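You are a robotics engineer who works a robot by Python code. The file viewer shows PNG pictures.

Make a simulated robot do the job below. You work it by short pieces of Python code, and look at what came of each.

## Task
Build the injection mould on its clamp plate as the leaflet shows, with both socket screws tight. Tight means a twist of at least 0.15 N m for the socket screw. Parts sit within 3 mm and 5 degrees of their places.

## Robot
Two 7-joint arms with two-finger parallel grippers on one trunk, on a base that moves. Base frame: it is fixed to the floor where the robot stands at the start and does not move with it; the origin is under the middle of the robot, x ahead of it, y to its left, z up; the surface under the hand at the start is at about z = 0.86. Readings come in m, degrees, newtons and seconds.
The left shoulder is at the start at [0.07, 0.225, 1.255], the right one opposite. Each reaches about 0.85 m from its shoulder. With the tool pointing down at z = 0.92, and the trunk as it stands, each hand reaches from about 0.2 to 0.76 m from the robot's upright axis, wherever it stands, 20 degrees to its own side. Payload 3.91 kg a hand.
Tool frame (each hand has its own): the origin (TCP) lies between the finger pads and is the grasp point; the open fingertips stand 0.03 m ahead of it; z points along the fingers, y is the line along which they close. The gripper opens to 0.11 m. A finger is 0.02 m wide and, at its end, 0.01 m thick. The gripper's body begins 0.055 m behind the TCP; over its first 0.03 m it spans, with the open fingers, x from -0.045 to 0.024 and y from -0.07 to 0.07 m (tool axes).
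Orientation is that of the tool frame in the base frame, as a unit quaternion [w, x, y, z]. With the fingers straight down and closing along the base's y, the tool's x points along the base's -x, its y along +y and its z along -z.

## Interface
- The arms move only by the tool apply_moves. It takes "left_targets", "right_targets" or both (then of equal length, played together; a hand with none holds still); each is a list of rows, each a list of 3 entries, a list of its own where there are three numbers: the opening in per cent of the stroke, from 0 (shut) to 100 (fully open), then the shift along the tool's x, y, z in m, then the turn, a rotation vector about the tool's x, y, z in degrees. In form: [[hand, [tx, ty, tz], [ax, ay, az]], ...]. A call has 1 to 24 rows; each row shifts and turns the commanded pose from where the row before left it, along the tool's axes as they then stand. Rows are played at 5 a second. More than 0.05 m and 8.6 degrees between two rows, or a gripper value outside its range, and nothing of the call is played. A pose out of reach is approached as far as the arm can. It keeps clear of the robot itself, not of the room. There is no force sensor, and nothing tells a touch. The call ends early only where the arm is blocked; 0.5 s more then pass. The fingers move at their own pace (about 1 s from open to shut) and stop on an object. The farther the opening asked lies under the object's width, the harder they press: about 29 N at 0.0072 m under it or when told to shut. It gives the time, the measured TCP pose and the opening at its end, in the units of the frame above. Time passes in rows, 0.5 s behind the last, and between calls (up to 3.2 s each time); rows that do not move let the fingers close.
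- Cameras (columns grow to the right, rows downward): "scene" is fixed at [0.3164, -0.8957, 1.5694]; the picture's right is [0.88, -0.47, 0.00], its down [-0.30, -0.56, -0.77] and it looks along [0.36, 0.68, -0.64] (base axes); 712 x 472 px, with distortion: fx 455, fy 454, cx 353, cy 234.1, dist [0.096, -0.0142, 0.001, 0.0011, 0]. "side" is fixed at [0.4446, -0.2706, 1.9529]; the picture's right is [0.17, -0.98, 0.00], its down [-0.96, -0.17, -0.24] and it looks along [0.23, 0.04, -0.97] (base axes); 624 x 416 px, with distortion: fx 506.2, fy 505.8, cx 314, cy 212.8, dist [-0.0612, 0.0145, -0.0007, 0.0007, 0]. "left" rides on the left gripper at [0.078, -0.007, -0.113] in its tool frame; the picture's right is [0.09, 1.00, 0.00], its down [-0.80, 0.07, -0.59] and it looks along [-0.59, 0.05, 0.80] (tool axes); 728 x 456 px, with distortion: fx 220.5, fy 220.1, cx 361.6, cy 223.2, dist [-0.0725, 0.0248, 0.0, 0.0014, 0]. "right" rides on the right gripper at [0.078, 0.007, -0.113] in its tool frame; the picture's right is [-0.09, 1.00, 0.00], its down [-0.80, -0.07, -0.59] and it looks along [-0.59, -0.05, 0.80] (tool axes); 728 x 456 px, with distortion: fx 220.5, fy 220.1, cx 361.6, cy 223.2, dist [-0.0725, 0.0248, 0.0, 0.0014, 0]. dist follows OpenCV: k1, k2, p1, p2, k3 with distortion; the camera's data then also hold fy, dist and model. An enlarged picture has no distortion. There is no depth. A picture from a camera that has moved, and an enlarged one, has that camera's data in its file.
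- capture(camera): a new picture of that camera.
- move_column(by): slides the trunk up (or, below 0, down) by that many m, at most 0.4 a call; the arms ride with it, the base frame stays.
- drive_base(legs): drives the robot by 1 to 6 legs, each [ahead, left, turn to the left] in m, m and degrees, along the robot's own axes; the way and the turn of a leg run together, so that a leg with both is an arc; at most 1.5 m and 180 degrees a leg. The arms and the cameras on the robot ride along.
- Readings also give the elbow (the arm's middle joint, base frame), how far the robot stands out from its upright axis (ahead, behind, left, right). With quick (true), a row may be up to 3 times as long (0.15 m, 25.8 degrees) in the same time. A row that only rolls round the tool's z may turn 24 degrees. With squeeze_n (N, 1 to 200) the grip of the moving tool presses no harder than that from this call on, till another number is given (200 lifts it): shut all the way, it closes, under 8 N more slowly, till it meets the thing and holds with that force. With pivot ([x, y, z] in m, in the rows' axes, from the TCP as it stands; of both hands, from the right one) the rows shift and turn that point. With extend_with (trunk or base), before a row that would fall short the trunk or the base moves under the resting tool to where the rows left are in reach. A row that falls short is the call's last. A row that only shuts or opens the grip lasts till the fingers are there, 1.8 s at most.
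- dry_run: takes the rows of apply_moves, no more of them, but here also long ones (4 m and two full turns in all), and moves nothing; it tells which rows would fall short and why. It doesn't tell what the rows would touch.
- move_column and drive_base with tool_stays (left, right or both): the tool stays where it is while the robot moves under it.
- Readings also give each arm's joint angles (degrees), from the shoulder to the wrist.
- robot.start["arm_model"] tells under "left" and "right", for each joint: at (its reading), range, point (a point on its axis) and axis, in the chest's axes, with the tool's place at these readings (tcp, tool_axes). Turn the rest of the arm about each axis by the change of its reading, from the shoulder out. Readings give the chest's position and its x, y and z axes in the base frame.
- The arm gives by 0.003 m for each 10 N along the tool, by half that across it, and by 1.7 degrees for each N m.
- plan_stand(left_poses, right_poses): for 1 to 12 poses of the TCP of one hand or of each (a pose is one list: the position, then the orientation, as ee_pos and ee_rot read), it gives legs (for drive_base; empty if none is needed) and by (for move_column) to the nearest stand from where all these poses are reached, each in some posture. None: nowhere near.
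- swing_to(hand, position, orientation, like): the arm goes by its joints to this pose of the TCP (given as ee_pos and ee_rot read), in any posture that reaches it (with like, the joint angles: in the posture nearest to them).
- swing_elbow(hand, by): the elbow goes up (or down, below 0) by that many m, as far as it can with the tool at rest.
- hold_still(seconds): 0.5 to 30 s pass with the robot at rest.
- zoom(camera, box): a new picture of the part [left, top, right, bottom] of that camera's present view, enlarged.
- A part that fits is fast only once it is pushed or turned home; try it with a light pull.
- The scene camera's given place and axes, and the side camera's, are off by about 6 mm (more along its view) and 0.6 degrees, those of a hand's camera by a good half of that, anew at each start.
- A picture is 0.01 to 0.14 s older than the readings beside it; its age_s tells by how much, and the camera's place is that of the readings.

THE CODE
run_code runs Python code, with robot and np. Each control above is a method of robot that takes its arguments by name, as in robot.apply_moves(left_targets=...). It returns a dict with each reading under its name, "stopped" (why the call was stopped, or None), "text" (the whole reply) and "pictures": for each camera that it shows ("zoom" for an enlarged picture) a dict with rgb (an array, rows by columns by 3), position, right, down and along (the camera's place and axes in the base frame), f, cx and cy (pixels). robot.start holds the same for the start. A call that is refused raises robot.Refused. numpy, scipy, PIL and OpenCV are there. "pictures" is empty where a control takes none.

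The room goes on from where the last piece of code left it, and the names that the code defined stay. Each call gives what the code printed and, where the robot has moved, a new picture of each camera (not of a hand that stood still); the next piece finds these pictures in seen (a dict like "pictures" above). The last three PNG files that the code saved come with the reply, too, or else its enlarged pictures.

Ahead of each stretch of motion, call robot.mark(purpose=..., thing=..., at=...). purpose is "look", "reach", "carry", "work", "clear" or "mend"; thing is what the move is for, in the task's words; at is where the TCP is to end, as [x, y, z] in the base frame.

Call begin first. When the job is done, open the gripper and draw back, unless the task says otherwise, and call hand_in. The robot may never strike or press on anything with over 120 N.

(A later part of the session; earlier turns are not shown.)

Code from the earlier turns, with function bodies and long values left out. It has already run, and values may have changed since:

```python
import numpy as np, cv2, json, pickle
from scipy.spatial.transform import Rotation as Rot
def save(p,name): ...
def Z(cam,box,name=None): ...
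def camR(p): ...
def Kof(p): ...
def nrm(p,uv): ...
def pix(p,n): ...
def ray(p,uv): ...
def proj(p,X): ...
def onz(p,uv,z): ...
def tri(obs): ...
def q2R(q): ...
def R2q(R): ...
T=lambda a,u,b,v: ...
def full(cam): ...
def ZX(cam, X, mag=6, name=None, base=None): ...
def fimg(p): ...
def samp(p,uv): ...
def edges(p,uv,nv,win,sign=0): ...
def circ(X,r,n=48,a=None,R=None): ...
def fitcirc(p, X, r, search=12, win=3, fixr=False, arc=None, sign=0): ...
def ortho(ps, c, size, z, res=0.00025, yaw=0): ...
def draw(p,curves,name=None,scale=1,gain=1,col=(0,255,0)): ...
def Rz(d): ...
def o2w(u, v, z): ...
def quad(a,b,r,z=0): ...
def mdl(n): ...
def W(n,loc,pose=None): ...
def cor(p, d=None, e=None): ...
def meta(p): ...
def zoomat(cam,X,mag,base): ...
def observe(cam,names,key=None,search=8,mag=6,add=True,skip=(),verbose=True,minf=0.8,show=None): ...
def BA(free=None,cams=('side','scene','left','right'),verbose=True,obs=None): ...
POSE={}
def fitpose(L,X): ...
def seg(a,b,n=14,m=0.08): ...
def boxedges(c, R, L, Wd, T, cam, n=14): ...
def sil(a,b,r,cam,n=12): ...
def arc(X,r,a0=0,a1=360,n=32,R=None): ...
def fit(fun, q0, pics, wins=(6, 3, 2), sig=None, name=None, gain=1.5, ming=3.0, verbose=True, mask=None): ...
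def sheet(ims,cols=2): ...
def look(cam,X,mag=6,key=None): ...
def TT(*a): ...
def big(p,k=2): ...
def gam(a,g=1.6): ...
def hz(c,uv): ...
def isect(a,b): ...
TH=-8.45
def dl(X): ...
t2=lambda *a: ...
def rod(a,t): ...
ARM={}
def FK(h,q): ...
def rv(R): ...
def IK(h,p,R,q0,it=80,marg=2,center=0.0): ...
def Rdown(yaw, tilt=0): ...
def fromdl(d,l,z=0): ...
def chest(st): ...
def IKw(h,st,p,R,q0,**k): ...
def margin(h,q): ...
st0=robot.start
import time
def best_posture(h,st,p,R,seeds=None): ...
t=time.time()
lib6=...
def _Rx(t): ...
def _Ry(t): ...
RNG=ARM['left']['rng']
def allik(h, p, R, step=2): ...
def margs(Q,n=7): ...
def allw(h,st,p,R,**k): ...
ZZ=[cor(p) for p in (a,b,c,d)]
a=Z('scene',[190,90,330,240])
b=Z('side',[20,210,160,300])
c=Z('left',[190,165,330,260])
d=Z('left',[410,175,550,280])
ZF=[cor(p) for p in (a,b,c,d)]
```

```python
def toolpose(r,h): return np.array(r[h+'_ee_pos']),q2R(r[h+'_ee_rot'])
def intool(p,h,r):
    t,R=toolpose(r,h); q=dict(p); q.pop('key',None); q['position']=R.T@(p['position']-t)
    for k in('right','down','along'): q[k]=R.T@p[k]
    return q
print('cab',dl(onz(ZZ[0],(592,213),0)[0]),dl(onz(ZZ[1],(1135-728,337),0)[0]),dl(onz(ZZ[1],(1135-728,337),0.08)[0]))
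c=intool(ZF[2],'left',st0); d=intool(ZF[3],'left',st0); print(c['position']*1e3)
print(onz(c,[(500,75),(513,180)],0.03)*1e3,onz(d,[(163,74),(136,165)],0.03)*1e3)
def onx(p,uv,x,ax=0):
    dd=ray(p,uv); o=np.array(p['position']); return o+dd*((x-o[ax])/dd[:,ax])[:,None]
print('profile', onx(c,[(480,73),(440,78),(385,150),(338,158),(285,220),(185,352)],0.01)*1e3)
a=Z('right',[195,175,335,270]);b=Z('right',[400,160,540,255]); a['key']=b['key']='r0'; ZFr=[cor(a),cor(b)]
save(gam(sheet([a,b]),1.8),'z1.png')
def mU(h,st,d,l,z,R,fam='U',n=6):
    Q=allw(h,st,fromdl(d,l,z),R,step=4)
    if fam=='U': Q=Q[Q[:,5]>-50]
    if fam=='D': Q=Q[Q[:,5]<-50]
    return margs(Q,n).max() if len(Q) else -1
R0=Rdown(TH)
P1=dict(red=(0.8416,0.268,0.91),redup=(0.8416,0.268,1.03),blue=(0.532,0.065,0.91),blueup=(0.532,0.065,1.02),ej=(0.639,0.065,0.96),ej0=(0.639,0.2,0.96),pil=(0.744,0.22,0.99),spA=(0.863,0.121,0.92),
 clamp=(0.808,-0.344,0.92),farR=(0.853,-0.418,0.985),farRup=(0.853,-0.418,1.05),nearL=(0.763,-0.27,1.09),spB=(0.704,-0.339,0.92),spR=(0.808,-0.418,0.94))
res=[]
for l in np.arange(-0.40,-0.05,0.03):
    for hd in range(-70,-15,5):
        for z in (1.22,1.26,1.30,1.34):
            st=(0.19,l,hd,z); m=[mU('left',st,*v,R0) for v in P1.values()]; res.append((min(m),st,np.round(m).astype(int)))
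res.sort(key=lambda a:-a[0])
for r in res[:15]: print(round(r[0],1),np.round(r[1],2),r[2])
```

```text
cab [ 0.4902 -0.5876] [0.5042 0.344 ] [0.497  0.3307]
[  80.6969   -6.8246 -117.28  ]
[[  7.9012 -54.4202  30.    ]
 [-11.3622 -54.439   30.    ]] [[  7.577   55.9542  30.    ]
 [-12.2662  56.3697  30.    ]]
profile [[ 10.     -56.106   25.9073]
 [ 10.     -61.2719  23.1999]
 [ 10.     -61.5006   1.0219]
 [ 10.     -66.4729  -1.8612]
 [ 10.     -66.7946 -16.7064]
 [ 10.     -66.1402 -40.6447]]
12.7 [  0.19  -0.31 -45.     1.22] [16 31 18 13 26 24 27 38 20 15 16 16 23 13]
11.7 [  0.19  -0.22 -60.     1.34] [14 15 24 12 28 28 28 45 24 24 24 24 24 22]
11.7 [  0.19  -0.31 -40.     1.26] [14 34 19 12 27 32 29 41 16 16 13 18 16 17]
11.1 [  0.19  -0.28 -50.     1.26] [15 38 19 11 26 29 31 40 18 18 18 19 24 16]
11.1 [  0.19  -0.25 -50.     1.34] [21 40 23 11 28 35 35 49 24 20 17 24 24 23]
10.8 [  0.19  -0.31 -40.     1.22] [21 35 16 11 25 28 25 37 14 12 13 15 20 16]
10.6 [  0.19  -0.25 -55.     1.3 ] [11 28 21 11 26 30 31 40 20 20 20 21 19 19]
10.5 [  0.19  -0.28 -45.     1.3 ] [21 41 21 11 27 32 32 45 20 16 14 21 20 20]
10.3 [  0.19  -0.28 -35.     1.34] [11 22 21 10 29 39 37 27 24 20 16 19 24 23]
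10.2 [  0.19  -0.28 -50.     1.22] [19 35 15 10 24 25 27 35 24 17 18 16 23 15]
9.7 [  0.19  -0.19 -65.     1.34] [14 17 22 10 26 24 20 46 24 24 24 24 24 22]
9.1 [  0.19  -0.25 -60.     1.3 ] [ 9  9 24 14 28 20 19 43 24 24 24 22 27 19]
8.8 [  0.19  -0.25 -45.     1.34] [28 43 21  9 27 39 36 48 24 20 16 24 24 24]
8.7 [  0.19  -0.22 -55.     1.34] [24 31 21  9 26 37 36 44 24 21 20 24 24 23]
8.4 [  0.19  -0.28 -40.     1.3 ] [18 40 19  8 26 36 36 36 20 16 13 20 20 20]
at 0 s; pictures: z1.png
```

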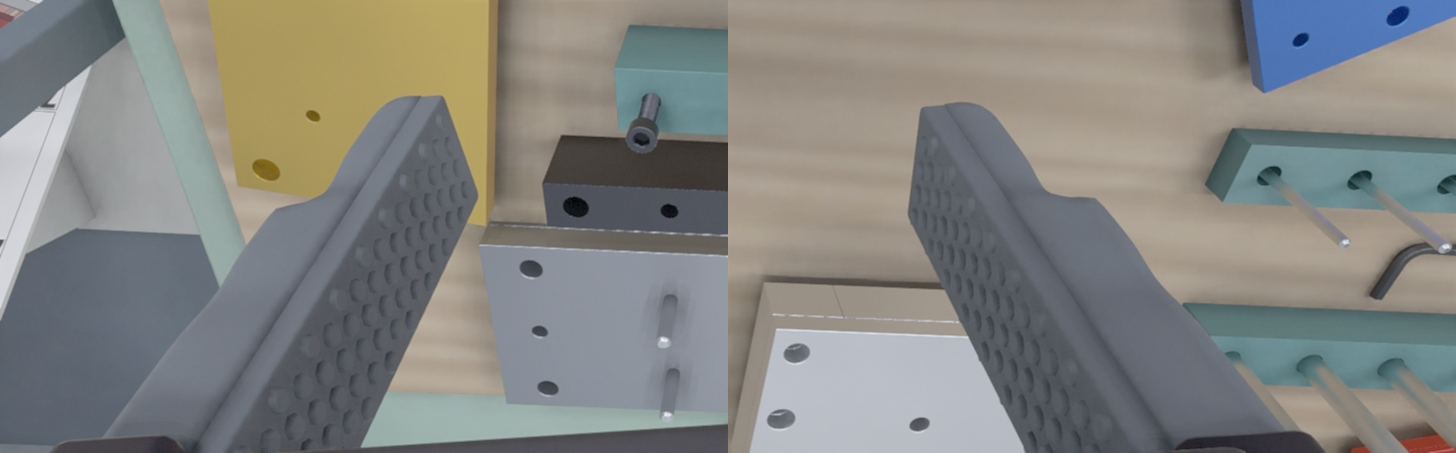

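```python
print('post A',isect(hz('side',(1240,783)),hz('right',(0,245))), 'post B',isect(hz('side',(1120,738)),hz('right',(0,325))))
lib7 = r'''
from scipy.spatial.transform import Slerp
def rows_from(p0,R0,poses):
    rows=[]; p,R=p0,R0
    for p1,R1,g in poses:
        rows.append([float(g),[float(v) for v in R.T@(np.asarray(p1)-p)],[float(v) for v in np.degrees(Rot.from_matrix(R.T@R1).as_rotvec())]]); p,R=np.asarray(p1,float),R1
    return rows
def toolpose(r,h): return np.array(r[h+'_ee_pos']),q2R(r[h+'_ee_rot'])
def yawof(R): return np.degrees(np.arctan2(-R[1,0],-R[0,0]))
def tiltof(R): return np.degrees(R[:2,2])   # lean of the fingers toward +x, +y
def pct(w): return float(np.clip(w/0.11*100,0,100))
'''
open('lib7.py','w').write(lib7); exec(lib7)
ST=(0.19,-0.28,-45,1.30)
def emu(st,p,R):
    c,Rc=chest(st); C=np.array(st0['chest axes']).T
    return np.array(st0['chest position'])+Rc.T@(p-c),Rc.T@R
for nm,(d,l,z) in P1.items():
    Q=allw('left',ST,fromdl(d,l,z),Rdown(TH),step=2); Q=Q[Q[:,5]>-50]; m=margs(Q,6); k=m>max(m.max()-10,0)
    print(nm,int(m.max()),Q[m.argmax()].round(),'j1 range',Q[:,0].min().round(),Q[:,0].max().round(),'j3',Q[:,2].min().round(),Q[:,2].max().round())
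p0,Rr0=toolpose(st0,'left')
seq=[(0.7,0.25,1.1,90),(0.8416,0.268,1.0,107),(0.8416,0.268,0.91,107)]
for sgn in (0,-180):
    poses=[(*emu(ST,fromdl(d,l,z),Rdown(TH+y+sgn)),100) for d,l,z,y in seq]
    r=robot.dry_run(left_targets=rows_from(p0,Rr0,poses)); print(r)
```

```text
post A [ 0.4343 -1.7768] post B [ 0.4841 -1.2205]
red 21 [ -1.  85. -89.  23.   0.  62. 135.] j1 range -8.0 7.0 j3 -93.0 -86.0
redup 40 [ -2. 106. -92.  43.  10.  63. 143.] j1 range -28.0 168.0 j3 -140.0 139.0
blue 20 [ 95.  51. 116. 123.  62. -13. 145.] j1 range -66.0 170.0 j3 -124.0 122.0
blueup 10 [110.  43.  87. 133.  72.   3. 138.] j1 range -65.0 170.0 j3 -107.0 92.0
ej 27 [114.  40. 104. 117.  56.   4. 159.] j1 range -64.0 168.0 j3 -105.0 105.0
ej0 33 [136.  62.  86.  94.  50.  18. 152.] j1 range -64.0 170.0 j3 -112.0 109.0
pil 31 [138.  64.  89.  73.  52.  31. 167.] j1 range -65.0 169.0 j3 -101.0 101.0
spA 45 [ -1. 101. -59.  60. -38.  36. 117.] j1 range -65.0 169.0 j3 -146.0 128.0
clamp 20 [  99.   59. -126.   88.  -62.    6.  163.] j1 range -65.0 112.0 j3 -145.0 146.0
farR 17 [ 105.   43. -129.   71.  -66.   20.  163.] j1 range -66.0 115.0 j3 -146.0 147.0
farRup 14 [ 116.   -8.  132.   77.   58.   33. -114.] j1 range -66.0 124.0 j3 -145.0 147.0
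nearL 22 [-13. 125.   1. 115. -62.  24. 170.] j1 range -24.0 152.0 j3 -13.0 146.0
spB 20 [  99.   66. -125.  110.  -64.   -5.  177.] j1 range -66.0 115.0 j3 -145.0 146.0
spR 20 [  99.   47. -124.   80.  -64.   11.  168.] j1 range -66.0 111.0 j3 -145.0 146.0
{'stopped': None, 'text': 'left hand would fall short: row 1, 2, 3 (row 1: joint 5, 7 at its end (1 is at the shoulder); short by 0.75 m and 121.0 degrees; another posture of the arm reaches the last pose; with extend_with the robot looks for a place from which the rows are in reach)', 'left hand would fall short': 'row 1, 2, 3 (row 1: joint 5, 7 at its end (1 is at the shoulder); short by 0.75 m and 121.0 degrees; another posture of the arm reaches the last pose; with extend_with the robot looks for a place from which the rows are in reach)', 'pictures': {}}
{'stopped': None, 'text': 'left hand would fall short: row 1, 2, 3 (row 1: joint 1, 3, 5 at its end (1 is at the shoulder); short by 0.577 m and 31.0 degrees; another posture of the arm reaches the last pose; with extend_with the robot looks for a place from which the rows are in reach)', 'left hand would fall short': 'row 1, 2, 3 (row 1: joint 1, 3, 5 at its end (1 is at the shoulder); short by 0.577 m and 31.0 degrees; another posture of the arm reaches the last pose; with extend_with the robot looks for a place from which the rows are in reach)', 'pictures': {}}
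at 0 s; pictures: scene, side
```

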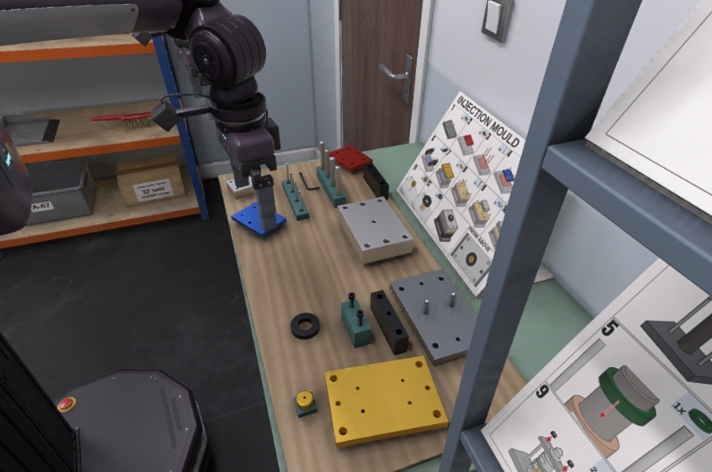

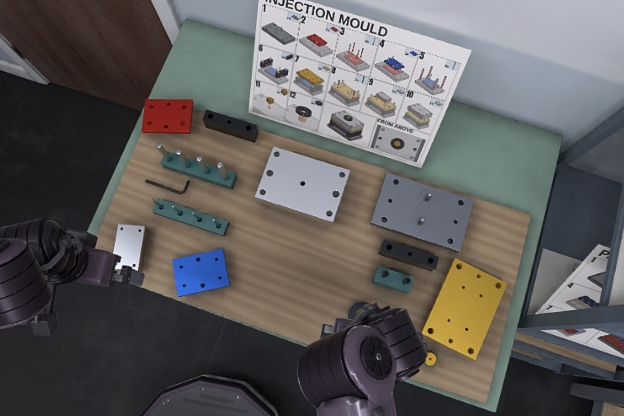

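```python
def fam(Q):
    f=np.where(Q[:,5]<-55,0,np.where(Q[:,0]<55,1,np.where(Q[:,2]<0,2,3))); return f   # D, B, A-, A+
for dz in (-0.42,-0.34,-0.26):
    print('dz',dz,' B / A- / A+ ; az 120..-45')
    print('      ',''.join('%9d '%a for a in (120,105,90,75,60,45,30,15,0,-15,-30,-45)))
    for r in (0.62,0.58,0.54,0.5,0.45,0.4,0.3,0.22):
        s=''
        for az in (120,105,90,75,60,45,30,15,0,-15,-30,-45):
            Q=allik('left',np.array([0.0651+r*np.cos(np.radians(az)),0.225+r*np.sin(np.radians(az)),dz]),Rdown(0),step=1); m=margs(Q,6); f=fam(Q)
            s+='  '+'/'.join('%2s'%(int(m[f==k].max()) if (f==k).any() else '.') for k in(1,2,3))
        print('  %.2f'%r,s)
```

```text
dz -0.42  B / A- / A+ ; az 120..-45
             120       105        90        75        60        45        30        15         0       -15       -30       -45 
  0.62    ./ ./ .   ./ ./ .   ./ ./ .   ./ ./ .   ./ ./ .   ./ ./ .   ./ ./ .   ./ ./ .   ./ ./ .   ./ ./ .   ./ ./ .   ./ ./ .
  0.58    ./ ./23  17/ ./29  43/13/27  25/29/ .   ./23/ .   ./20/ 2   ./17/ 6   ./15/ 9   ./12/12   ./ 9/ 7   ./ ./ .   ./ ./ .
  0.54   16/11/27  34/19/33  46/26/32  43/24/19  18/27/21   8/25/22   3/24/22   ./24/20   ./23/ 7   ./23/ .   ./13/ .   ./ 0/ .
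  0.50   22/ 8/26  42/18/37  40/30/34  46/35/23  23/26/24  13/25/24   5/25/24   0/25/14   ./24/ 3   ./24/ .   ./20/ .   ./ 9/ .
  0.45   30/ 7/29  41/18/40  35/30/35  41/38/25  43/27/25  18/25/25  10/25/20   3/25/10   ./25/ .   ./25/ .   ./25/ .   ./15/ .
  0.40   36/ 7/33  36/17/41  31/26/35  36/36/25  43/31/25  22/24/25  13/24/16   6/25/ 6   0/25/ .   ./25/ .   ./25/ .   ./20/ .
  0.30   27/ 4/29  27/11/28  26/19/27  27/28/24  28/29/24  29/28/19  20/24/10  12/24/ 1   5/24/ .   ./24/ .   ./24/ .   ./24/ .
  0.22   15/ 4/16  14/10/16  14/14/17  14/16/17  15/16/17  15/16/14  17/16/ 5  17/17/ .  10/17/ .   3/17/ .   ./17/ .   ./17/ .
dz -0.34  B / A- / A+ ; az 120..-45
             120       105        90        75        60        45        30        15         0       -15       -30       -45 
  0.62    ./ ./ .   7/ ./ 6  35/ ./22   1/ 6/ .   ./ ./ .   ./ ./ .   ./ ./ .   ./ ./ .   ./ ./ .   ./ ./ .   ./ ./ .   ./ ./ .
  0.58    ./15/15  18/22/13  42/28/35  37/13/22   9/15/20   ./16/19   ./17/18   ./17/18   ./17/12   ./18/ 0   ./ 4/ .   ./ ./ .
  0.54    8/12/12  29/23/23  34/30/37  40/16/30  26/12/25  10/16/23   2/18/22   ./19/17   ./20/ 5   ./21/ .   ./15/ .   ./ 2/ .
  0.50   12/ 7/13  36/16/28  27/27/38  36/21/33  37/10/28  19/14/25   9/17/23   0/19/12   ./21/ 1   ./22/ .   ./21/ .   ./10/ .
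  0.45   23/ ./21  31/ 9/32  22/20/39  31/25/34  36/15/29  32/11/26  16/16/19   6/19/ 8   ./21/ .   ./23/ .   ./24/ .   ./16/ .
  0.40   29/ ./25  25/ 3/34  17/14/39  26/26/35  34/19/30  34/ 9/26  23/14/16  11/18/ 5   1/20/ .   ./23/ .   ./25/ .   ./21/ .
  0.30   19/ ./20  17/ ./20  10/ 6/20  17/17/20  20/20/20  20/15/19  20/ 8/11  19/15/ 0   9/19/ .   ./20/ .   ./20/ .   ./20/ .
  0.22    5/ ./ 6   5/ ./ 6   4/ 1/ 6   4/ 6/ 6   5/ 6/ 6   5/ 6/ 5   6/ 6/ 4   5/ 6/ .   5/ 6/ .   3/ 6/ .   ./ 6/ .   ./ 6/ .
dz -0.26  B / A- / A+ ; az 120..-45
             120       105        90        75        60        45        30        15         0       -15       -30       -45 
  0.62    ./ 6/ .  23/21/ .  40/ ./10  29/ ./23  10/ ./ 6   1/ ./ .   ./ ./ .   ./ ./ .   ./ ./ .   ./ ./ .   ./ ./ .   ./ ./ .
  0.58   13/12/ 4  26/24/ .  34/ 5/23  35/ ./36  25/ 4/25  12/ 8/20   3/10/18   ./12/16   ./14/10   ./16/ .   ./ 6/ .   ./ ./ .
  0.54   11/ 4/ .  26/15/15  26/13/28  31/ 1/36  30/ ./30  22/ 6/25  10/11/21   0/14/16   ./16/ 4   ./19/ .   ./16/ .   ./ 3/ .
  0.50   11/ ./ 6  28/ 8/21  20/17/30  28/ 7/37  29/ ./32  26/ 3/27  17/10/23   6/14/12   ./17/ 0   ./20/ .   ./22/ .   ./10/ .
  0.45   14/ ./15  23/ 0/25  13/13/32  23/11/37  28/ 2/34  27/ ./29  23/ 8/19  12/13/ 8   2/17/ .   ./21/ .   ./24/ .   ./17/ .
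  0.40   21/ ./20  18/ ./28   6/ 7/33  19/15/35  25/ 6/35  27/ ./26  25/ 4/15  18/12/ 5   7/17/ .   ./21/ .   ./25/ .   ./22/ .
  0.30   14/ ./15   8/ ./15   ./ ./15   8/ 9/15  15/13/15  15/ 4/13  15/ ./11  15/ 7/ 0  14/15/ .   6/15/ .   ./15/ .   ./15/ .
  0.22    ./ ./ .   ./ ./ .   ./ ./ .   ./ ./ .   ./ ./ .   ./ ./ .   ./ ./ .   ./ ./ .   ./ ./ .   ./ ./ .   ./ ./ .   ./ ./ .
at 0 s; pictures: none, as the robot has not moved
```

```python
def mF(h,st,d,l,z,R,k=2,n=6,step=2,ret=False):
    Q=allw(h,st,fromdl(d,l,z),R,step=step); Q=Q[fam(Q)==k]
    if ret: return Q[margs(Q,n).argmax()] if len(Q) else None
    return margs(Q,n).max() if len(Q) else -1
P1=dict(red=(0.8416,0.268,0.912),redup=(0.8416,0.268,0.98),mid=(0.83,0.05,0.98),blue=(0.532,0.065,0.912),blueup=(0.55,0.02,0.97),ej=(0.639,0.065,0.95),ejup=(0.639,0.2,1.0),pil=(0.744,0.22,1.0),pilmid=(0.75,0.0,1.04),spA=(0.863,0.121,0.925),spAmid=(0.83,-0.05,1.03),
 clamp=(0.808,-0.344,0.92),farR=(0.853,-0.418,0.965),farRup=(0.853,-0.418,1.04),nearL=(0.763,-0.27,1.05),spB=(0.704,-0.339,0.925),spR=(0.808,-0.418,0.945))
res=[]
for l in np.arange(-0.34,-0.05,0.03):
    for hd in range(-65,-20,5):
        for z in (1.30,1.32,1.34,1.36,1.38):
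            st=(0.19,l,hd,z); m=[mF('left',st,*v,R0,step=3) for v in P1.values()]; res.append((min(m)+0.2*np.mean(m),st,np.round(m).astype(int)))
res.sort(key=lambda a:-a[0]); print(list(P1))
for r in res[:12]: print(round(r[0],1),np.round(r[1],2),r[2])
# two-handed
def LD(n,loc): X=W(n,loc); return (*dl(X),)
yl=LD('yellow',(-0.097,0,0)); yr=LD('yellow',(0.097,0,0)); cl=LD('clamp',(-0.097,0,0)); cr=LD('clamp',(0.097,0,0)); tl=LD('top',(-0.097,0,0)); tr=LD('top',(0.097,0,0))
print(yl,yr,cl,cr,tl,tr)
for name,PL,PR in [('yellow',[(*yl,0.912),(*yl,0.98),(*cl,1.03),(*cl,0.968)],[(*yr,0.912),(*yr,0.98),(*cr,1.03),(*cr,0.968)]),
                   ('top',[(*tl,0.92),(*tl,1.02),(*cl,1.035),(*cl,0.99)],[(*tr,0.92),(*tr,1.02),(*cr,1.035),(*cr,0.99)])]:
    res=[]
    for l in np.arange(-0.50,-0.05,0.02):
        for hd in range(-25,30,5):
            for z in (1.26,1.30,1.34,1.38):
                st=(0.19,l,hd,z); m=[mF('left',st,*v,R0,step=3) for v in PL]+[mF('right',st,*v,R0,step=3) for v in PR]; res.append((min(m)+0.2*np.mean(m),st,np.round(m).astype(int)))
    res.sort(key=lambda a:-a[0]); print(name)
    for r in res[:6]: print(round(r[0],1),np.round(r[1],2),r[2])
```

```text
['red', 'redup', 'mid', 'blue', 'blueup', 'ej', 'ejup', 'pil', 'pilmid', 'spA', 'spAmid', 'clamp', 'farR', 'farRup', 'nearL', 'spB', 'spR']
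14.6 [  0.19  -0.22 -35.     1.38] [19 27 21 20 12 30 23 27 12 30 15 26 10 17 18 27 23]
12.9 [  0.19  -0.22 -35.     1.36] [27 21 17 18  9 27 21 24  9 27 12 24 16 15 18 25 22]
11.2 [  0.19  -0.22 -40.     1.38] [ 7 26 21 16 11 29 18 33 15 33 12 27 21 18 18 27 24]
10.9 [  0.19  -0.19 -40.     1.36] [27 18 13 15  7 24 16 30 12 28  9 24 18 15 17 25 22]
10.8 [  0.19  -0.16 -50.     1.38] [ 9 31 27  9  7 23  9 24 21 24 12 27 21 18 15 27 24]
10.3 [  0.19  -0.25 -35.     1.36] [12 20  7 20 11 30 21 27  9 28  9 25 21 18 16 24 24]
9.9 [  0.19  -0.22 -40.     1.36] [16 24 18 18  9 26 16 30 12 30  6 25 21 18 15 25 24]
9.5 [  0.19  -0.22 -35.     1.34] [27 18 12 15  7 25 19 21  6 24  9 24 18 15 16 24 21]
9.5 [  0.19  -0.13 -50.     1.38] [ 9 36 27 10  6 22  9 23 18 16 12 27 14 17 17 27 24]
8.7 [  0.19  -0.13 -55.     1.38] [12 28 30  5  5 21  6 19 24 36 15 27 21 18 15 27 24]
8.3 [  0.19  -0.1  -55.     1.38] [12 33 30  7  4 20  6 19 21 37 12 27 13 16 15 27 24]
7.7 [  0.19  -0.16 -50.     1.36] [12 36 24 11  4 21  6 21 18 36  9 26 21 17 14 25 24]
(np.float64(0.7298896794235122), np.float64(-0.49537379145795046)) (np.float64(0.538092549356055), np.float64(-0.4662214176628913)) (np.float64(0.8085859479681589), np.float64(-0.24664940403684316)) (np.float64(0.8074810411486381), np.float64(-0.44064625757039966)) (np.float64(0.776449493940065), np.float64(0.01692008323467316)) (np.float64(0.7765571804098693), np.float64(-0.17707988687775805))
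yellow
16.2 [ 0.19 -0.48  5.    1.26] [13 14 15 17 25 24 13 13]
15.3 [ 0.19 -0.48  5.    1.3 ] [12 13 15 18 24 26 14 12]
13.8 [ 0.19 -0.44  0.    1.26] [14 15 15 18 24 24 11 10]
13.2 [ 0.19 -0.38 -5.    1.26] [10 11 15 18 24 21 11 11]
13.0 [ 0.19 -0.42  0.    1.26] [10 11 15 18 24 21 15 15]
12.9 [ 0.19 -0.48  5.    1.34] [10 13 18 20 24 24 13 10]
top
7.1 [ 0.19 -0.18 -5.    1.26] [21 15  7  7  5  7 13 15]
7.0 [ 0.19 -0.22  0.    1.26] [21 15  5  5  7  9 15 16]
6.3 [ 0.19 -0.22  0.    1.3 ] [21 18  5  4  5  9 16 18]
5.4 [ 0.19 -0.28  5.    1.26] [19 15  6  6  3  5 15 18]
4.9 [ 0.19 -0.18 -5.    1.3 ] [21 18  7  6  2  7 15 18]
4.4 [ 0.19 -0.26  5.    1.26] [20 15  2  2  9 11 15 17]
at 0 s; pictures: none, as the robot has not moved
```

```python
lib8 = r'''
def state(r=None,pr=True):
    r=r or LAST
    for h in('left','right'):
        p,R=toolpose(r,h); c=CMD[h]
        if pr and (pr is True or pr==h): print(h,'p',np.round(p*1e3,1),'yaw %.2f'%yawof(R),'tilt',np.round(tiltof(R),2),'w %.1f'%(r[h+'_grip_width']*1e3),'| meas-cmd',np.round((p-c[0])*1e3,1),np.round(np.degrees(rv(R@c[1].T)),2),'q',np.round(r[h+'_joint angles']).astype(int).tolist())
    if pr: print('t',r['time'],'base',r['robot x, y, heading'],'chest',r['chest position'],'stopped',r['stopped'])
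def sync(r,hands=('left','right')):
    global LAST
    LAST=r
    for h in hands: CMD[h]=(*toolpose(r,h),CMD[h][2])
def dense(start,wps,n=60):
    # wps: dicts p,R,g,v (m a row), b (radius of the rounded corner)
    P=[np.asarray(start[0],float)];Rs=[start[1]];Gs=[start[2]];V=[0];Bl=[0]
    for w in wps:
        P.append(np.asarray(w.get('p',P[-1]),float));Rs.append(w.get('R',Rs[-1]));Gs.append(w.get('g',Gs[-1]));V.append(w.get('v',0.046));Bl.append(w.get('b',0))
    N=len(wps); t=np.linspace(0,N,N*n+1); i=np.minimum(t.astype(int),N-1); f=t-i; P=np.array(P); L=np.linalg.norm(np.diff(P,axis=0),axis=1)
    X=P[i]+f[:,None]*(P[i+1]-P[i])
    for k in range(1,N):
        if Bl[k]>0 and L[k-1]>1e-6 and L[k]>1e-6:
            a=min(Bl[k]/L[k-1],0.5 if Bl[k-1]>0 else 0.95); b=min(Bl[k]/L[k],0.5 if Bl[k+1]>0 else 0.95); m=(t>=k-a)&(t<=k+b)
            u=np.where(t[m]<k,0.5*(t[m]-(k-a))/a,0.5+0.5*(t[m]-k)/b)[:,None]; A=P[k]+a*(P[k-1]-P[k]);C=P[k]+b*(P[k+1]-P[k]); X[m]=(1-u)**2*A+2*u*(1-u)*P[k]+u*u*C
    Rr=Slerp(np.arange(N+1),Rot.from_matrix(np.array(Rs)))(t); Gs=np.array(Gs,float)
    return X,Rr,Gs[i]+f*(Gs[i+1]-Gs[i]),np.array(V)[i+1]
def timing(ds,acc=0.4,wmax=8.0,nmin=1):
    # ds: dense paths of equal length -> indices of the rows
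    cost=0;lim=None
    dx=np.max([np.maximum(np.linalg.norm(np.diff(X,axis=0),axis=1)/0.046,np.degrees((R[1:]*R[:-1].inv()).magnitude())/wmax) for X,R,G,V in ds],axis=0)
    dx=np.maximum(dx,np.max([np.abs(np.diff(G))/100*1.0 for X,R,G,V in ds],axis=0))+1e-9
    dp=np.max([np.linalg.norm(np.diff(X,axis=0),axis=1)/V[1:] for X,R,G,V in ds],axis=0)
    v=np.minimum(1,dx/np.maximum(dp,1e-12)); vv=np.r_[0.12,np.minimum(v[1:],v[:-1]),0.08]; vv[0]=min(vv[0],v[0]); vv[-1]=min(vv[-1],v[-1])
    for k in range(1,len(vv)): vv[k]=min(vv[k],np.sqrt(vv[k-1]**2+2*acc*dx[k-1]))
    for k in range(len(vv)-2,-1,-1): vv[k]=min(vv[k],np.sqrt(vv[k+1]**2+2*acc*dx[k]))
    T=np.r_[0,np.cumsum(dx/((vv[1:]+vv[:-1])/2))]; n=max(int(np.ceil(T[-1]-1e-6)),nmin)
    return np.interp(np.linspace(0,T[-1],n+1)[1:],T,np.arange(len(T)))
def pick(d,idx):
    X,R,G,V=d; s=np.arange(len(X)); Rr=Slerp(s,R)(np.clip(idx,0,len(X)-1)).as_matrix()
    return [(np.array([np.interp(i,s,X[:,k]) for k in range(3)]),Rr[j],float(np.interp(i,s,G))) for j,i in enumerate(idx)]
def plan(**hw):
    ds={h:dense(CMD[h],w) for h,w in hw.items()}; idx=timing(list(ds.values()))
    return {h:pick(d,idx) for h,d in ds.items()}
def dry(pl):
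    n=len(next(iter(pl.values()))); k=np.unique(np.linspace(0,n-1,min(n,24)).round().astype(int))
    r=robot.dry_run(**{h+'_targets':rows_from(*CMD[h][:2],[ps[i] for i in k]) for h,ps in pl.items()}); return r['text']
def play(pl,check=True,pr=True,**kw):
    global LAST
    n=len(next(iter(pl.values())))
    if check:
        t=dry(pl)
        if 'short' in t and 'no row' not in t.lower(): print('DRY:',t); raise RuntimeError('would fall short')
    parts=np.array_split(np.arange(n),-(-n//24))
    for part in parts:
        r=robot.apply_moves(**{h+'_targets':rows_from(*CMD[h][:2],[ps[i] for i in part]) for h,ps in pl.items()},**kw); LAST=r; HIST.append({k:v for k,v in r.items() if k!='pictures'})
        for h,ps in pl.items(): CMD[h]=ps[part[-1]]
        if r['stopped']: print(r['text']); state(); raise RuntimeError('stopped')
    if pr: print(n,'rows',end=' '); state(pr=True if len(pl)>1 else next(iter(pl)))
    return r
def go(h,wps,**kw): return play(plan(**{h:wps}),**kw)
def grip(h,w,**kw):
    return play({h:[(CMD[h][0],CMD[h][1],pct(w))]},check=False,**kw)
def mark(purpose,thing,at): robot.mark(purpose=purpose,thing=thing,at=[round(float(v),4) for v in at])
def legto(st):
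    x,y,hd=LAST['robot x, y, heading']; T=fromdl(st[0],st[1]); dv=Rz(-hd)@(T-[x,y,0]); return [float(dv[0]),float(dv[1]),float(TH+st[2]-hd)]
def curstand():
    x,y,hd=LAST['robot x, y, heading']; return (*dl([x,y]),hd-TH,LAST['chest position'][2])
'''
open('lib8.py','w').write(lib8); exec(lib8)
HIST=[]; CMD={h:(*toolpose(st0,h),100.) for h in('left','right')}; LAST=st0
print(dry(plan(left=[dict(p=CMD['left'][0]+[0,0,-0.05])])))
ST=(0.185,-0.22,-35,1.37)
mark('reach','red ejector plate',W('red',(0,0,0.017)))
r=robot.move_column(by=0.115,tool_stays='both'); LAST=r; state(); sync(r)
print(legto(ST))
```

```text
every row is in reach
left p [ 483.9   76.8 1180.4] yaw 0.00 tilt [-0.11  0.11] w 109.8 | meas-cmd [ 0.3 -0.3 -0.3] [0.   0.11 0.  ] q [120, 22, -115, 98, -73, 25, 164]
right p [ 449.1 -349.6 1204.8] yaw 0.00 tilt [-0.23  0.11] w 109.9 | meas-cmd [-0.5  0.5 -0.5] [-0.    0.11  0.  ] q [-26, 132, 22, 109, -67, 31, 133]
t 2.2 base [-0.0037, -0.0011, -0.0] chest [0.0055, -0.0019, 1.3674] stopped None
[0.1543635471623539, -0.24369684547897502, -43.45]
at 2 s; pictures: scene, side
```

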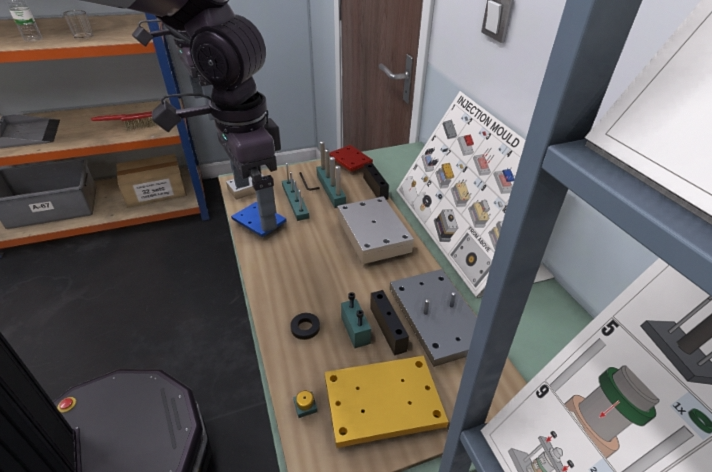

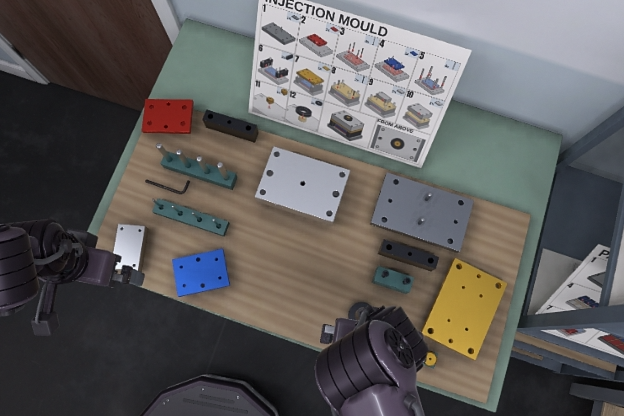

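```python
def newkey(h):
    global KN
    KN+=1; k='%s%d'%(h[0],KN); KEYS[k]=dict(r={a:b for a,b in LAST.items() if a!='pictures'},cmd=CMD[h],cam=meta(full(h))); return k
KN=0; KEYS={}
k=newkey('left'); o=observe('left',['clamp','yellow','top','spB','blue','core'],key=k,search=6,verbose=0); print(len(o))
k=newkey('right'); o=observe('right',['clamp','yellow','top','spB','blue','core'],key=k,search=6,verbose=0); print(len(o))
a,b,t=legto(ST); v=Rz(-t)@[a,b,0]
r=robot.drive_base(legs=[[0,0,t],[float(v[0]),float(v[1]),0]]); sync(r); state(); print(curstand()); print(r['text'])
```

```text
23
23
left p [ 559.7 -512.2 1181.6] yaw -43.18 tilt [0.04 0.11] w 109.8 | meas-cmd [0. 0. 0.] [0. 0. 0.] q [120, 22, -115, 98, -73, 25, 164]
right p [ 243.3 -802.5 1206. ] yaw -43.07 tilt [0.04 0.11] w 109.9 | meas-cmd [0. 0. 0.] [0. 0. 0.] q [-25, 132, 22, 109, -67, 31, 133]
t 6.8 base [0.1555, -0.2407, -43.0] chest [0.1573, -0.2442, 1.3703] stopped None
(np.float64(0.1891819344163326), np.float64(-0.21523692919778994), -34.55, 1.3703)
time: 6.8
left_ee_pos: [0.5597, -0.5122, 1.1816]
left_ee_rot: [0.0, 0.368, 0.93, 0.001]
left_grip_width: 0.1098
left_joint angles: [120.0, 21.8, -114.6, 98.5, -73.3, 25.4, 164.4]
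left_elbow: [0.6079, -0.2284, 1.5052]
right_ee_pos: [0.2433, -0.8025, 1.206]
right_ee_rot: [0.0, 0.367, 0.93, 0.001]
right_grip_width: 0.1099
right_joint angles: [-25.3, 131.5, 22.0, 109.2, -67.0, 31.2, 133.0]
right_elbow: [-0.0211, -0.6828, 1.5471]
trunk travel left (down, up): [-0.864, 0.076]
robot x, y, heading: [0.1555, -0.2407, -43.0]
stands out: [0.527, 0.265, 0.39, 0.526]
chest position: [0.1573, -0.2442, 1.3703]
chest axes: [[0.7303, -0.6832, -0.0027], [0.6832, 0.7303, 0.0006], [0.0016, -0.0022, 1.0]]
at 7 s; pictures: scene, right, left, side, 265_zoom.png, 266_zoom.png, 267_zoom.png
```

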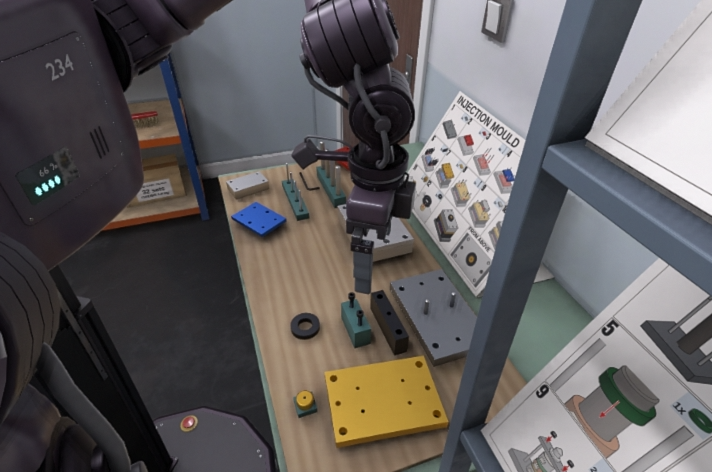

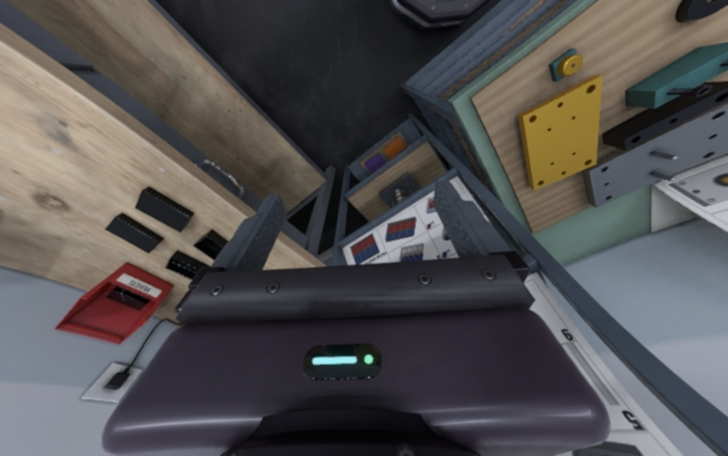

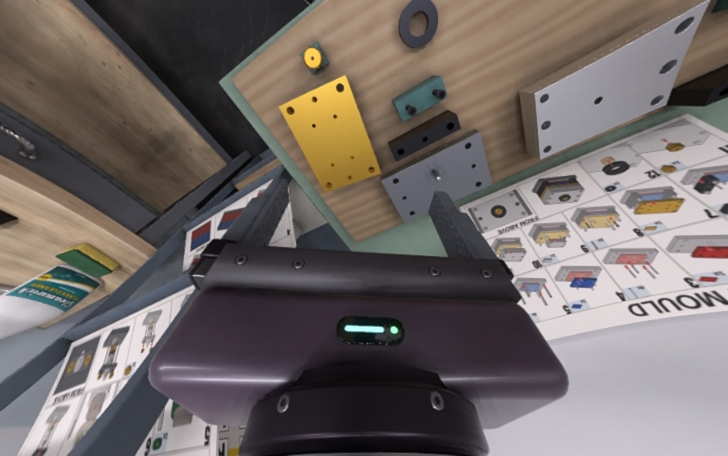

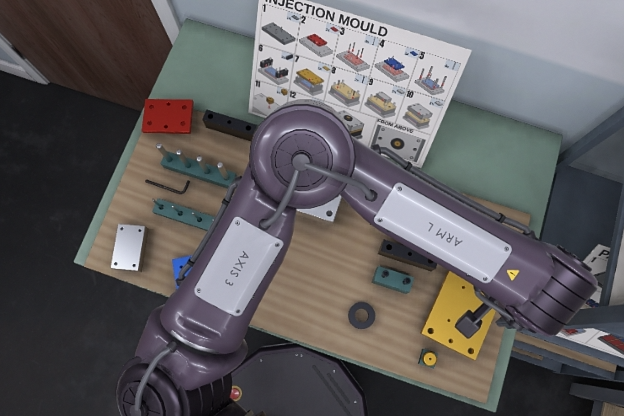

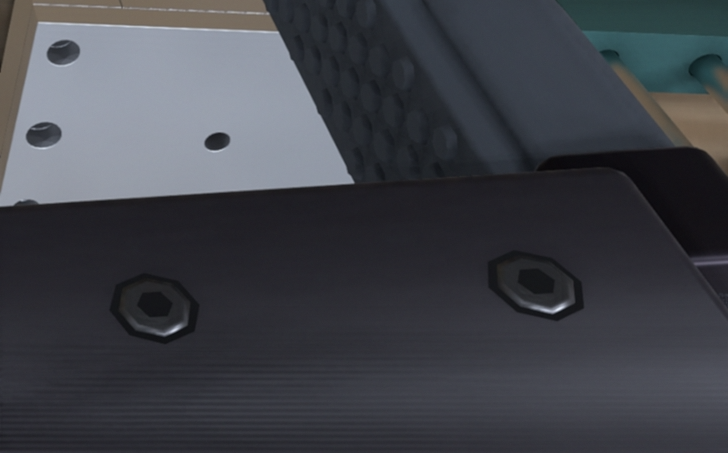

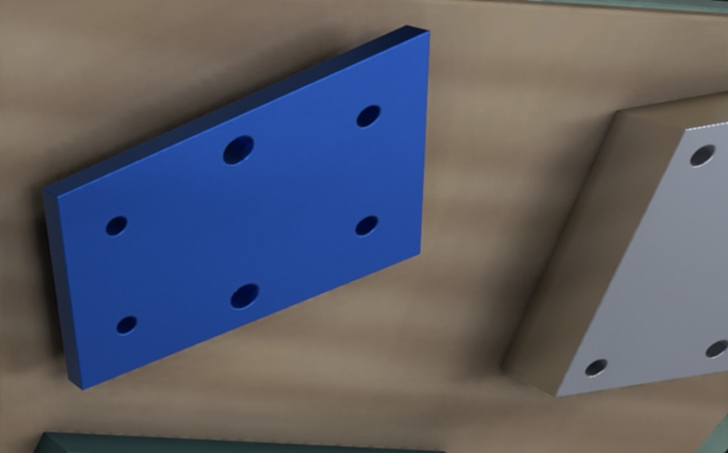

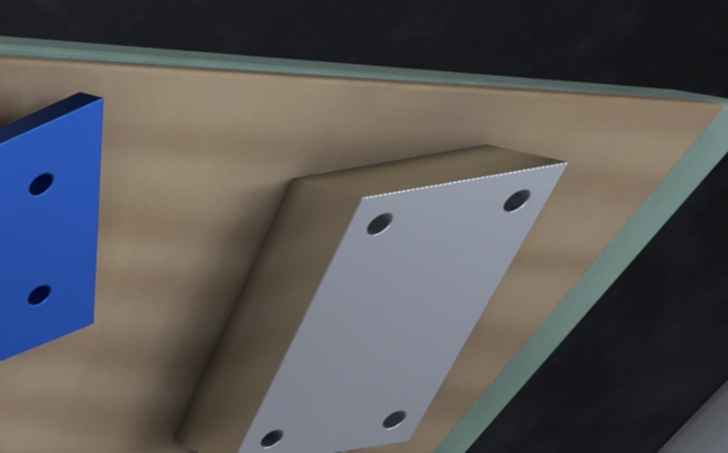

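```python
k=newkey('left'); o=observe('left',['clamp','yellow','top','spB'],key=k,search=24,verbose=1); print(len(o))
k=newkey('right'); o=observe('right',['clamp','yellow','spB'],key=k,search=24,verbose=1); print(len(o))
e=BA()
for k,v in KEYS.items():
    h='left' if k[0]=='l' else 'right'; t,R=toolpose(v['r'],h); print(k,R.T@(v['cam']['position']-t)*1e3, np.degrees(rv(R.T@camR(v['cam']))))
def blank(): save(np.zeros((8,8,3)),'z1.png')
blank()
```

```text
left clamp 0 off [-0.61 -3.16] d 12.22 0.10 1.00 
left clamp 1 off [-0.26 -2.81] d 12.32 0.15 1.00 
left clamp 2 off [-0.28 -3.2 ] d 12.32 0.15 1.00 
left clamp 3 off [-0.1  -2.75] d 12.29 0.09 1.00 
left clamp 4 off [-0.36 -3.14] d 8.78 0.10 1.00 
left clamp 5 off [-0.11 -2.81] d 8.76 0.12 1.00 
left yellow 0 off [ 0.07 -2.66] d 12.75 0.22 0.98 
left yellow 1 off [ 0.27 -2.8 ] d 12.93 0.09 1.00 
left yellow 2 off [ 0.06 -2.7 ] d 12.75 0.17 1.00 
left yellow 3 off [ 0.35 -2.8 ] d 12.91 0.08 1.00 
left yellow 4 off [ 0.08 -2.65] d 8.81 0.16 1.00 
left yellow 5 off [ 0.29 -2.82] d 8.95 0.06 1.00 
left yellow 6 off [ 0.18 -2.69] d 6.48 0.12 1.00 
left yellow 7 off [ 0.28 -2.74] d 6.39 0.08 1.00 
left yellow 8 off [ 0.15 -2.72] d 6.47 0.12 1.00 
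left yellow 9 off [ 0.3  -2.77] d 6.46 0.13 1.00 
left top 0 off [-1.14 -4.63] d 12.94 0.20 1.00 
left top 1 off [-0.73 -3.64] d 13.00 0.14 1.00 
left top 2 off [-0.41 -4.46] d 12.97 0.16 0.94 
left top 3 off [-0.21 -3.51] d 13.07 0.08 1.00 
left top 4 off [-0.76 -4.55] d 14.72 0.13 0.98 
left top 5 off [-0.46 -3.61] d 14.80 0.15 1.00 
left top 6 off [-0.64 -4.04] d 10.53 0.11 1.00 
left spB 0 off [ 0.   -3.03] d 12.47 0.08 1.00 
left spB 1 off [ 0.11 -2.8 ] d 12.48 0.08 1.00 
left spB 2 off [ 0.05 -2.89] d 8.72 0.08 1.00 
26
right clamp 0 off [ 0.68 -0.4 ] d 12.17 0.24 0.97 
right clamp 1 off [ 0.85 -0.64] d 12.24 0.19 0.89 
right clamp 2 off [ 0.35 -0.38] d 12.22 0.24 0.91 
right clamp 3 off [ 0.69 -0.68] d 12.25 0.20 0.92 
right clamp 4 off [ 0.64 -0.34] d 8.73 0.20 0.91 
right clamp 5 off [ 0.68 -0.67] d 8.65 0.17 0.88 
right yellow 0 off [ 0.4  -0.98] d 12.67 0.14 1.00 
right yellow 1 off [ 0.01 -0.94] d 12.80 0.13 1.00 
right yellow 2 off [ 0.44 -0.75] d 12.72 0.13 1.00 
right yellow 3 off [-0.04 -0.76] d 12.78 0.13 1.00 
right yellow 4 off [ 0.45 -0.89] d 8.66 0.12 1.00 
right yellow 5 off [ 0.06 -0.81] d 8.78 0.14 1.00 
right yellow 6 off [ 0.32 -0.9 ] d 6.26 0.11 1.00 
right yellow 7 off [ 0.16 -0.87] d 6.25 0.17 1.00 
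right yellow 8 off [ 0.34 -0.81] d 6.32 0.13 1.00 
right yellow 9 off [ 0.15 -0.75] d 6.35 0.16 1.00 
right spB 0 off [ 0.3  -0.37] d 12.44 0.19 1.00 
right spB 1 off [ 0.41 -0.6 ] d 12.44 0.15 1.00 
right spB 2 off [ 0.25 -0.46] d 8.64 0.15 1.00 
19
side [ 0.31 -0.74 -0.88] [0.15 0.1  0.05] sd [1.2 1.2 1.6] [0.06 0.04 0.09]
scene [ 6.09  0.77 -7.6 ] [ 0.19  0.05 -0.2 ] sd [0.8 1.5 1.4] [0.03 0.07 0.06]
left [-1.19  0.02 -6.42] [0.01 0.26 0.18] sd [1.1 1.1 1.4] [0.07 0.08 0.09]
right [ 1.41 -4.02  1.34] [-0.06  0.1   0.23] sd [1.  1.  1.4] [0.07 0.08 0.09]
  l0 [ 0.32  0.04 -0.06] [-0.01  0.   -0.01]
  l1 [ 0.17 -0.02 -0.06] [-0.   -0.02 -0.01]
  l3 [-0.45  0.32  0.22] [ 0.09 -0.04  0.02]
  r0 [-0.14 -0.14  0.23] [ 0.04 -0.01 -0.01]
  r2 [-0.41 -0.01  0.12] [ 0.03 -0.04 -0.02]
  r4 [ 0.46 -0.14 -0.46] [ 0.01  0.03 -0.  ]
  blue [534.3 -14.  894.8] -67.51 sd [0.7 1.2 1.6]
  clamp [ 747.3 -459.   892.7] -98.75 sd [0.6 1.5 1.6]
  core [559.7 151.2 896.5] -174.87 sd [0.9 1.2 1.6]
  ejr [649.4  36.9 889.5] -98.41 sd [0.9 1.4 2.3]
  red [870.  141.1 896.9] -81.49 sd [0.9 1.7 1.6]
  spA [869.3  -7.5 916. ] -98.39 sd [0.7 1.7 1.6]
  spB [ 645.  -439.1  916. ] -98.44 sd [0.5 1.3 1.6]
  top [ 754.7 -193.6  924.7] -98.4 sd [0.6 1.5 1.6]
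  yellow [ 555.  -569.2  900.9] 162.94 sd [0.6 1.2 1.6]
rms px 0.18 n 225 worst [('left', 'l0', 'core', 3, 0.7), ('left', 'l0', 'core', 1, 0.4), ('left', 'l1', 'core', 3, 0.4), ('right', 'r4', 'spB', 2, 0.4)]
l1 [  79.3259   -6.0741 -112.8539] [-29.4685 -26.8428  81.8586]
r2 [  77.4526    6.4263 -112.9785] [-27.6261 -30.2187  91.5022]
l3 [  77.7665   -6.5862 -112.6553] [-29.386  -26.9878  81.7547]
r4 [  79.497     7.6985 -114.1275] [-27.6456 -30.248   91.535 ]
at 7 s; pictures: z1.png
```

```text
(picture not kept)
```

```python
q=POSE['red']; Rg=Rdown(q[3])
pl=plan(left=[dict(p=[0.80,0.03,1.07],R=Rdown(-72),b=0.12),dict(p=[q[0],q[1],1.04],R=Rg,b=0.04),dict(p=[q[0],q[1],0.965],v=0.03)])
print(len(pl['left']),dry(pl))
for p,R,g in pl['left']: print(np.round(p,3),round(yawof(R),1))
mark('reach','red ejector plate',[q[0],q[1],0.917])
play(pl)
k=newkey('left'); o=observe('left',['red','spA','ejr','core','blue'],key=k,search=24,verbose=1)
e=BA(); blank()
```

```text
20 left hand would fall short: row 9, 10, 11, 12, 13, 14, 15, 16, 17 (row 9: joint 3, 5 at its end (1 is at the shoulder); short by 0.036 m and 2.0 degrees; another posture of the arm reaches the last pose; with extend_with the robot looks for a place from which the rows are in reach)
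[ 0.566 -0.499  1.179] -43.9
[ 0.579 -0.469  1.173] -45.5
[ 0.597 -0.428  1.164] -47.6
[ 0.615 -0.387  1.156] -49.8
[ 0.634 -0.346  1.147] -52.0
[ 0.652 -0.304  1.139] -54.2
[ 0.67  -0.263  1.13 ] -56.4
[ 0.688 -0.222  1.122] -58.6
[ 0.707 -0.18   1.113] -60.8
[ 0.725 -0.139  1.105] -63.0
[ 0.743 -0.098  1.096] -65.2
[ 0.762 -0.056  1.088] -67.4
[ 0.781 -0.015  1.079] -69.9
[0.801 0.025 1.07 ] -72.5
[0.822 0.064 1.06 ] -75.1
[0.846 0.103 1.05 ] -78.2
[0.864 0.132 1.034] -81.3
[0.87  0.141 1.006] -81.5
[0.87  0.141 0.978] -81.5
[0.87  0.141 0.965] -81.5
DRY: left hand would fall short: row 9, 10, 11, 12, 13, 14, 15, 16, 17 (row 9: joint 3, 5 at its end (1 is at the shoulder); short by 0.036 m and 2.0 degrees; another posture of the arm reaches the last pose; with extend_with the robot looks for a place from which the rows are in reach)
Traceback (most recent call last):
  File "code30", line 7, in <module>
    play(pl)
    ~~~~^^^^
RuntimeError: would fall short
at 7 s; pictures: scene, side
```

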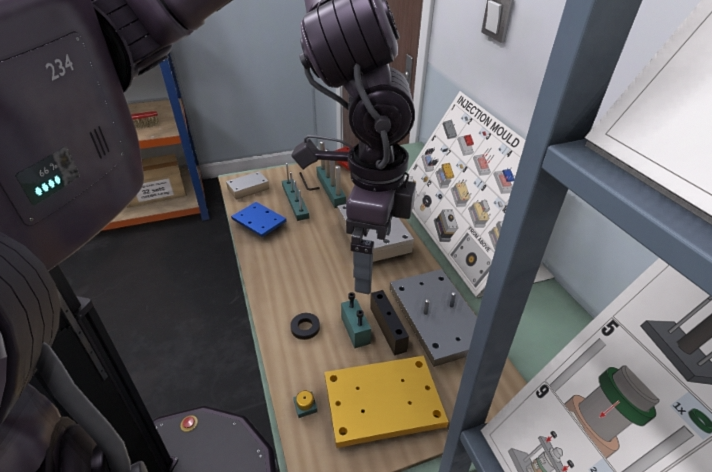

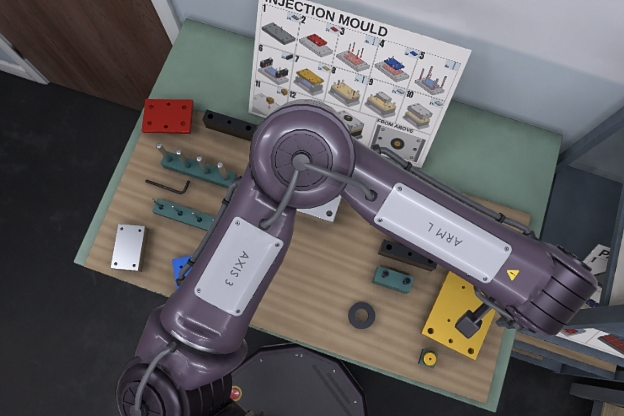

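```python
pl=plan(left=[dict(p=[0.75,-0.22,1.04],R=Rdown(-62),b=0.2),dict(p=[q[0],q[1]-0.02,1.015],R=Rg,b=0.03),dict(p=[q[0],q[1],0.965],v=0.03)])
print(len(pl['left']),dry(pl))
print([np.round(np.r_[dl(p),p[2]],3).tolist() for p,R,g in pl['left']])
play(pl)
k=newkey('left'); o=observe('left',['red','spA','ejr','core','blue'],key=k,search=24,verbose=1)
e=BA(); blank()
```

```text
20 every row is in reach
[[0.634, -0.413, 1.176], [0.646, -0.386, 1.165], [0.663, -0.349, 1.148], [0.681, -0.312, 1.131], [0.698, -0.274, 1.114], [0.715, -0.236, 1.098], [0.731, -0.197, 1.084], [0.746, -0.157, 1.07], [0.76, -0.117, 1.059], [0.773, -0.075, 1.049], [0.785, -0.033, 1.04], [0.795, 0.01, 1.034], [0.805, 0.053, 1.029], [0.814, 0.097, 1.026], [0.822, 0.14, 1.023], [0.83, 0.184, 1.019], [0.838, 0.226, 1.016], [0.842, 0.251, 1.001], [0.841, 0.263, 0.976], [0.84, 0.267, 0.965]]
20 rows left p [874.7 142.1 961.3] yaw -81.40 tilt [-0.16 -0.01] w 109.8 | meas-cmd [ 4.7  1.  -3.7] [-0.01  0.16  0.09] q [74, 78, -124, 34, -54, 36, 21]
t 11.3 base [0.1555, -0.2409, -43.0] chest [0.1587, -0.2438, 1.3688] stopped None
left red 0 off [-1.81 -0.79] d 11.40 0.18 1.00 
left red 1 off [-1.57 -0.93] d 10.85 0.14 0.98 
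left red 2 off [-1.77 -0.82] d 11.46 0.19 0.97 
left ejr 0 off [-1.45 -0.77] d 11.20 0.14 0.98 
left ejr 1 off [-1.47 -0.78] d 11.20 0.12 0.98 
left ejr 2 off [-1.5  -0.77] d 11.17 0.12 1.00 
left ejr 3 off [-1.53 -0.78] d 11.14 0.10 1.00 
left blue 0 off [-2.69 -1.78] d 6.75 0.35 0.84 
left blue 1 off [-2.73 -2.14] d 6.65 0.23 0.84 
left blue 3 off [-2.94 -2.28] d 6.59 0.23 0.84 
left blue 5 off [-2.94 -2.14] d 8.98 0.22 0.84 
side [-0.35  0.13 -1.33] [ 0.17  0.08 -0.01] sd [0.7 1.1 1.6] [0.05 0.03 0.04]
scene [ 5.79  0.25 -7.55] [ 0.19  0.   -0.24] sd [0.6 1.3 1.1] [0.02 0.03 0.03]
left [-0.66 -0.68 -7.3 ] [0.04 0.29 0.15] sd [0.4 1.  1.3] [0.06 0.06 0.06]
right [ 1.65 -4.36  0.69] [-0.06  0.13  0.19] sd [0.4 1.  1.3] [0.07 0.07 0.07]
  l0 [ 0.34  0.07 -0.02] [-0.01 -0.02  0.01]
  l1 [ 0.18  0.01 -0.02] [-0.01 -0.04  0.01]
  l3 [-0.51 -0.08  0.26] [ 0.06 -0.05  0.03]
  l5 [ 0.24  0.34 -0.13] [ 0.07 -0.01 -0.04]
  r0 [-0.2  -0.02  0.22] [ 0.04 -0.   -0.  ]
  r2 [-0.47  0.11  0.11] [ 0.04 -0.04 -0.01]
  r4 [ 0.39 -0.38 -0.44] [-0.    0.03 -0.  ]
  blue [533.2 -13.4 895.2] -67.46 sd [0.4 0.4 1.6]
  clamp [ 746.7 -458.1  893. ] -98.69 sd [0.4 0.4 1.6]
  core [558.5 151.8 896.9] -174.81 sd [0.4 0.4 1.6]
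  ejr [648.4  37.8 889.2] -98.37 sd [0.4 0.4 1.6]
  red [868.9 142.2 897.1] -81.4 sd [0.4 0.5 1.6]
  spA [868.3  -6.5 916.3] -98.33 sd [0.4 0.5 1.6]
  spB [ 644.4 -438.4  916.3] -98.38 sd [0.4 0.4 1.6]
  top [ 753.8 -192.8  925. ] -98.34 sd [0.4 0.4 1.6]
  yellow [ 554.6 -568.5  901.2] 163.0 sd [0.4 0.4 1.6]
rms px 0.18 n 236 worst [('left', 'l0', 'core', 3, 0.7), ('left', 'l0', 'core', 1, 0.4), ('left', 'l1', 'core', 3, 0.4), ('right', 'r4', 'spB', 2, 0.4)]
at 11 s; pictures: scene, left, side, z1.png
```

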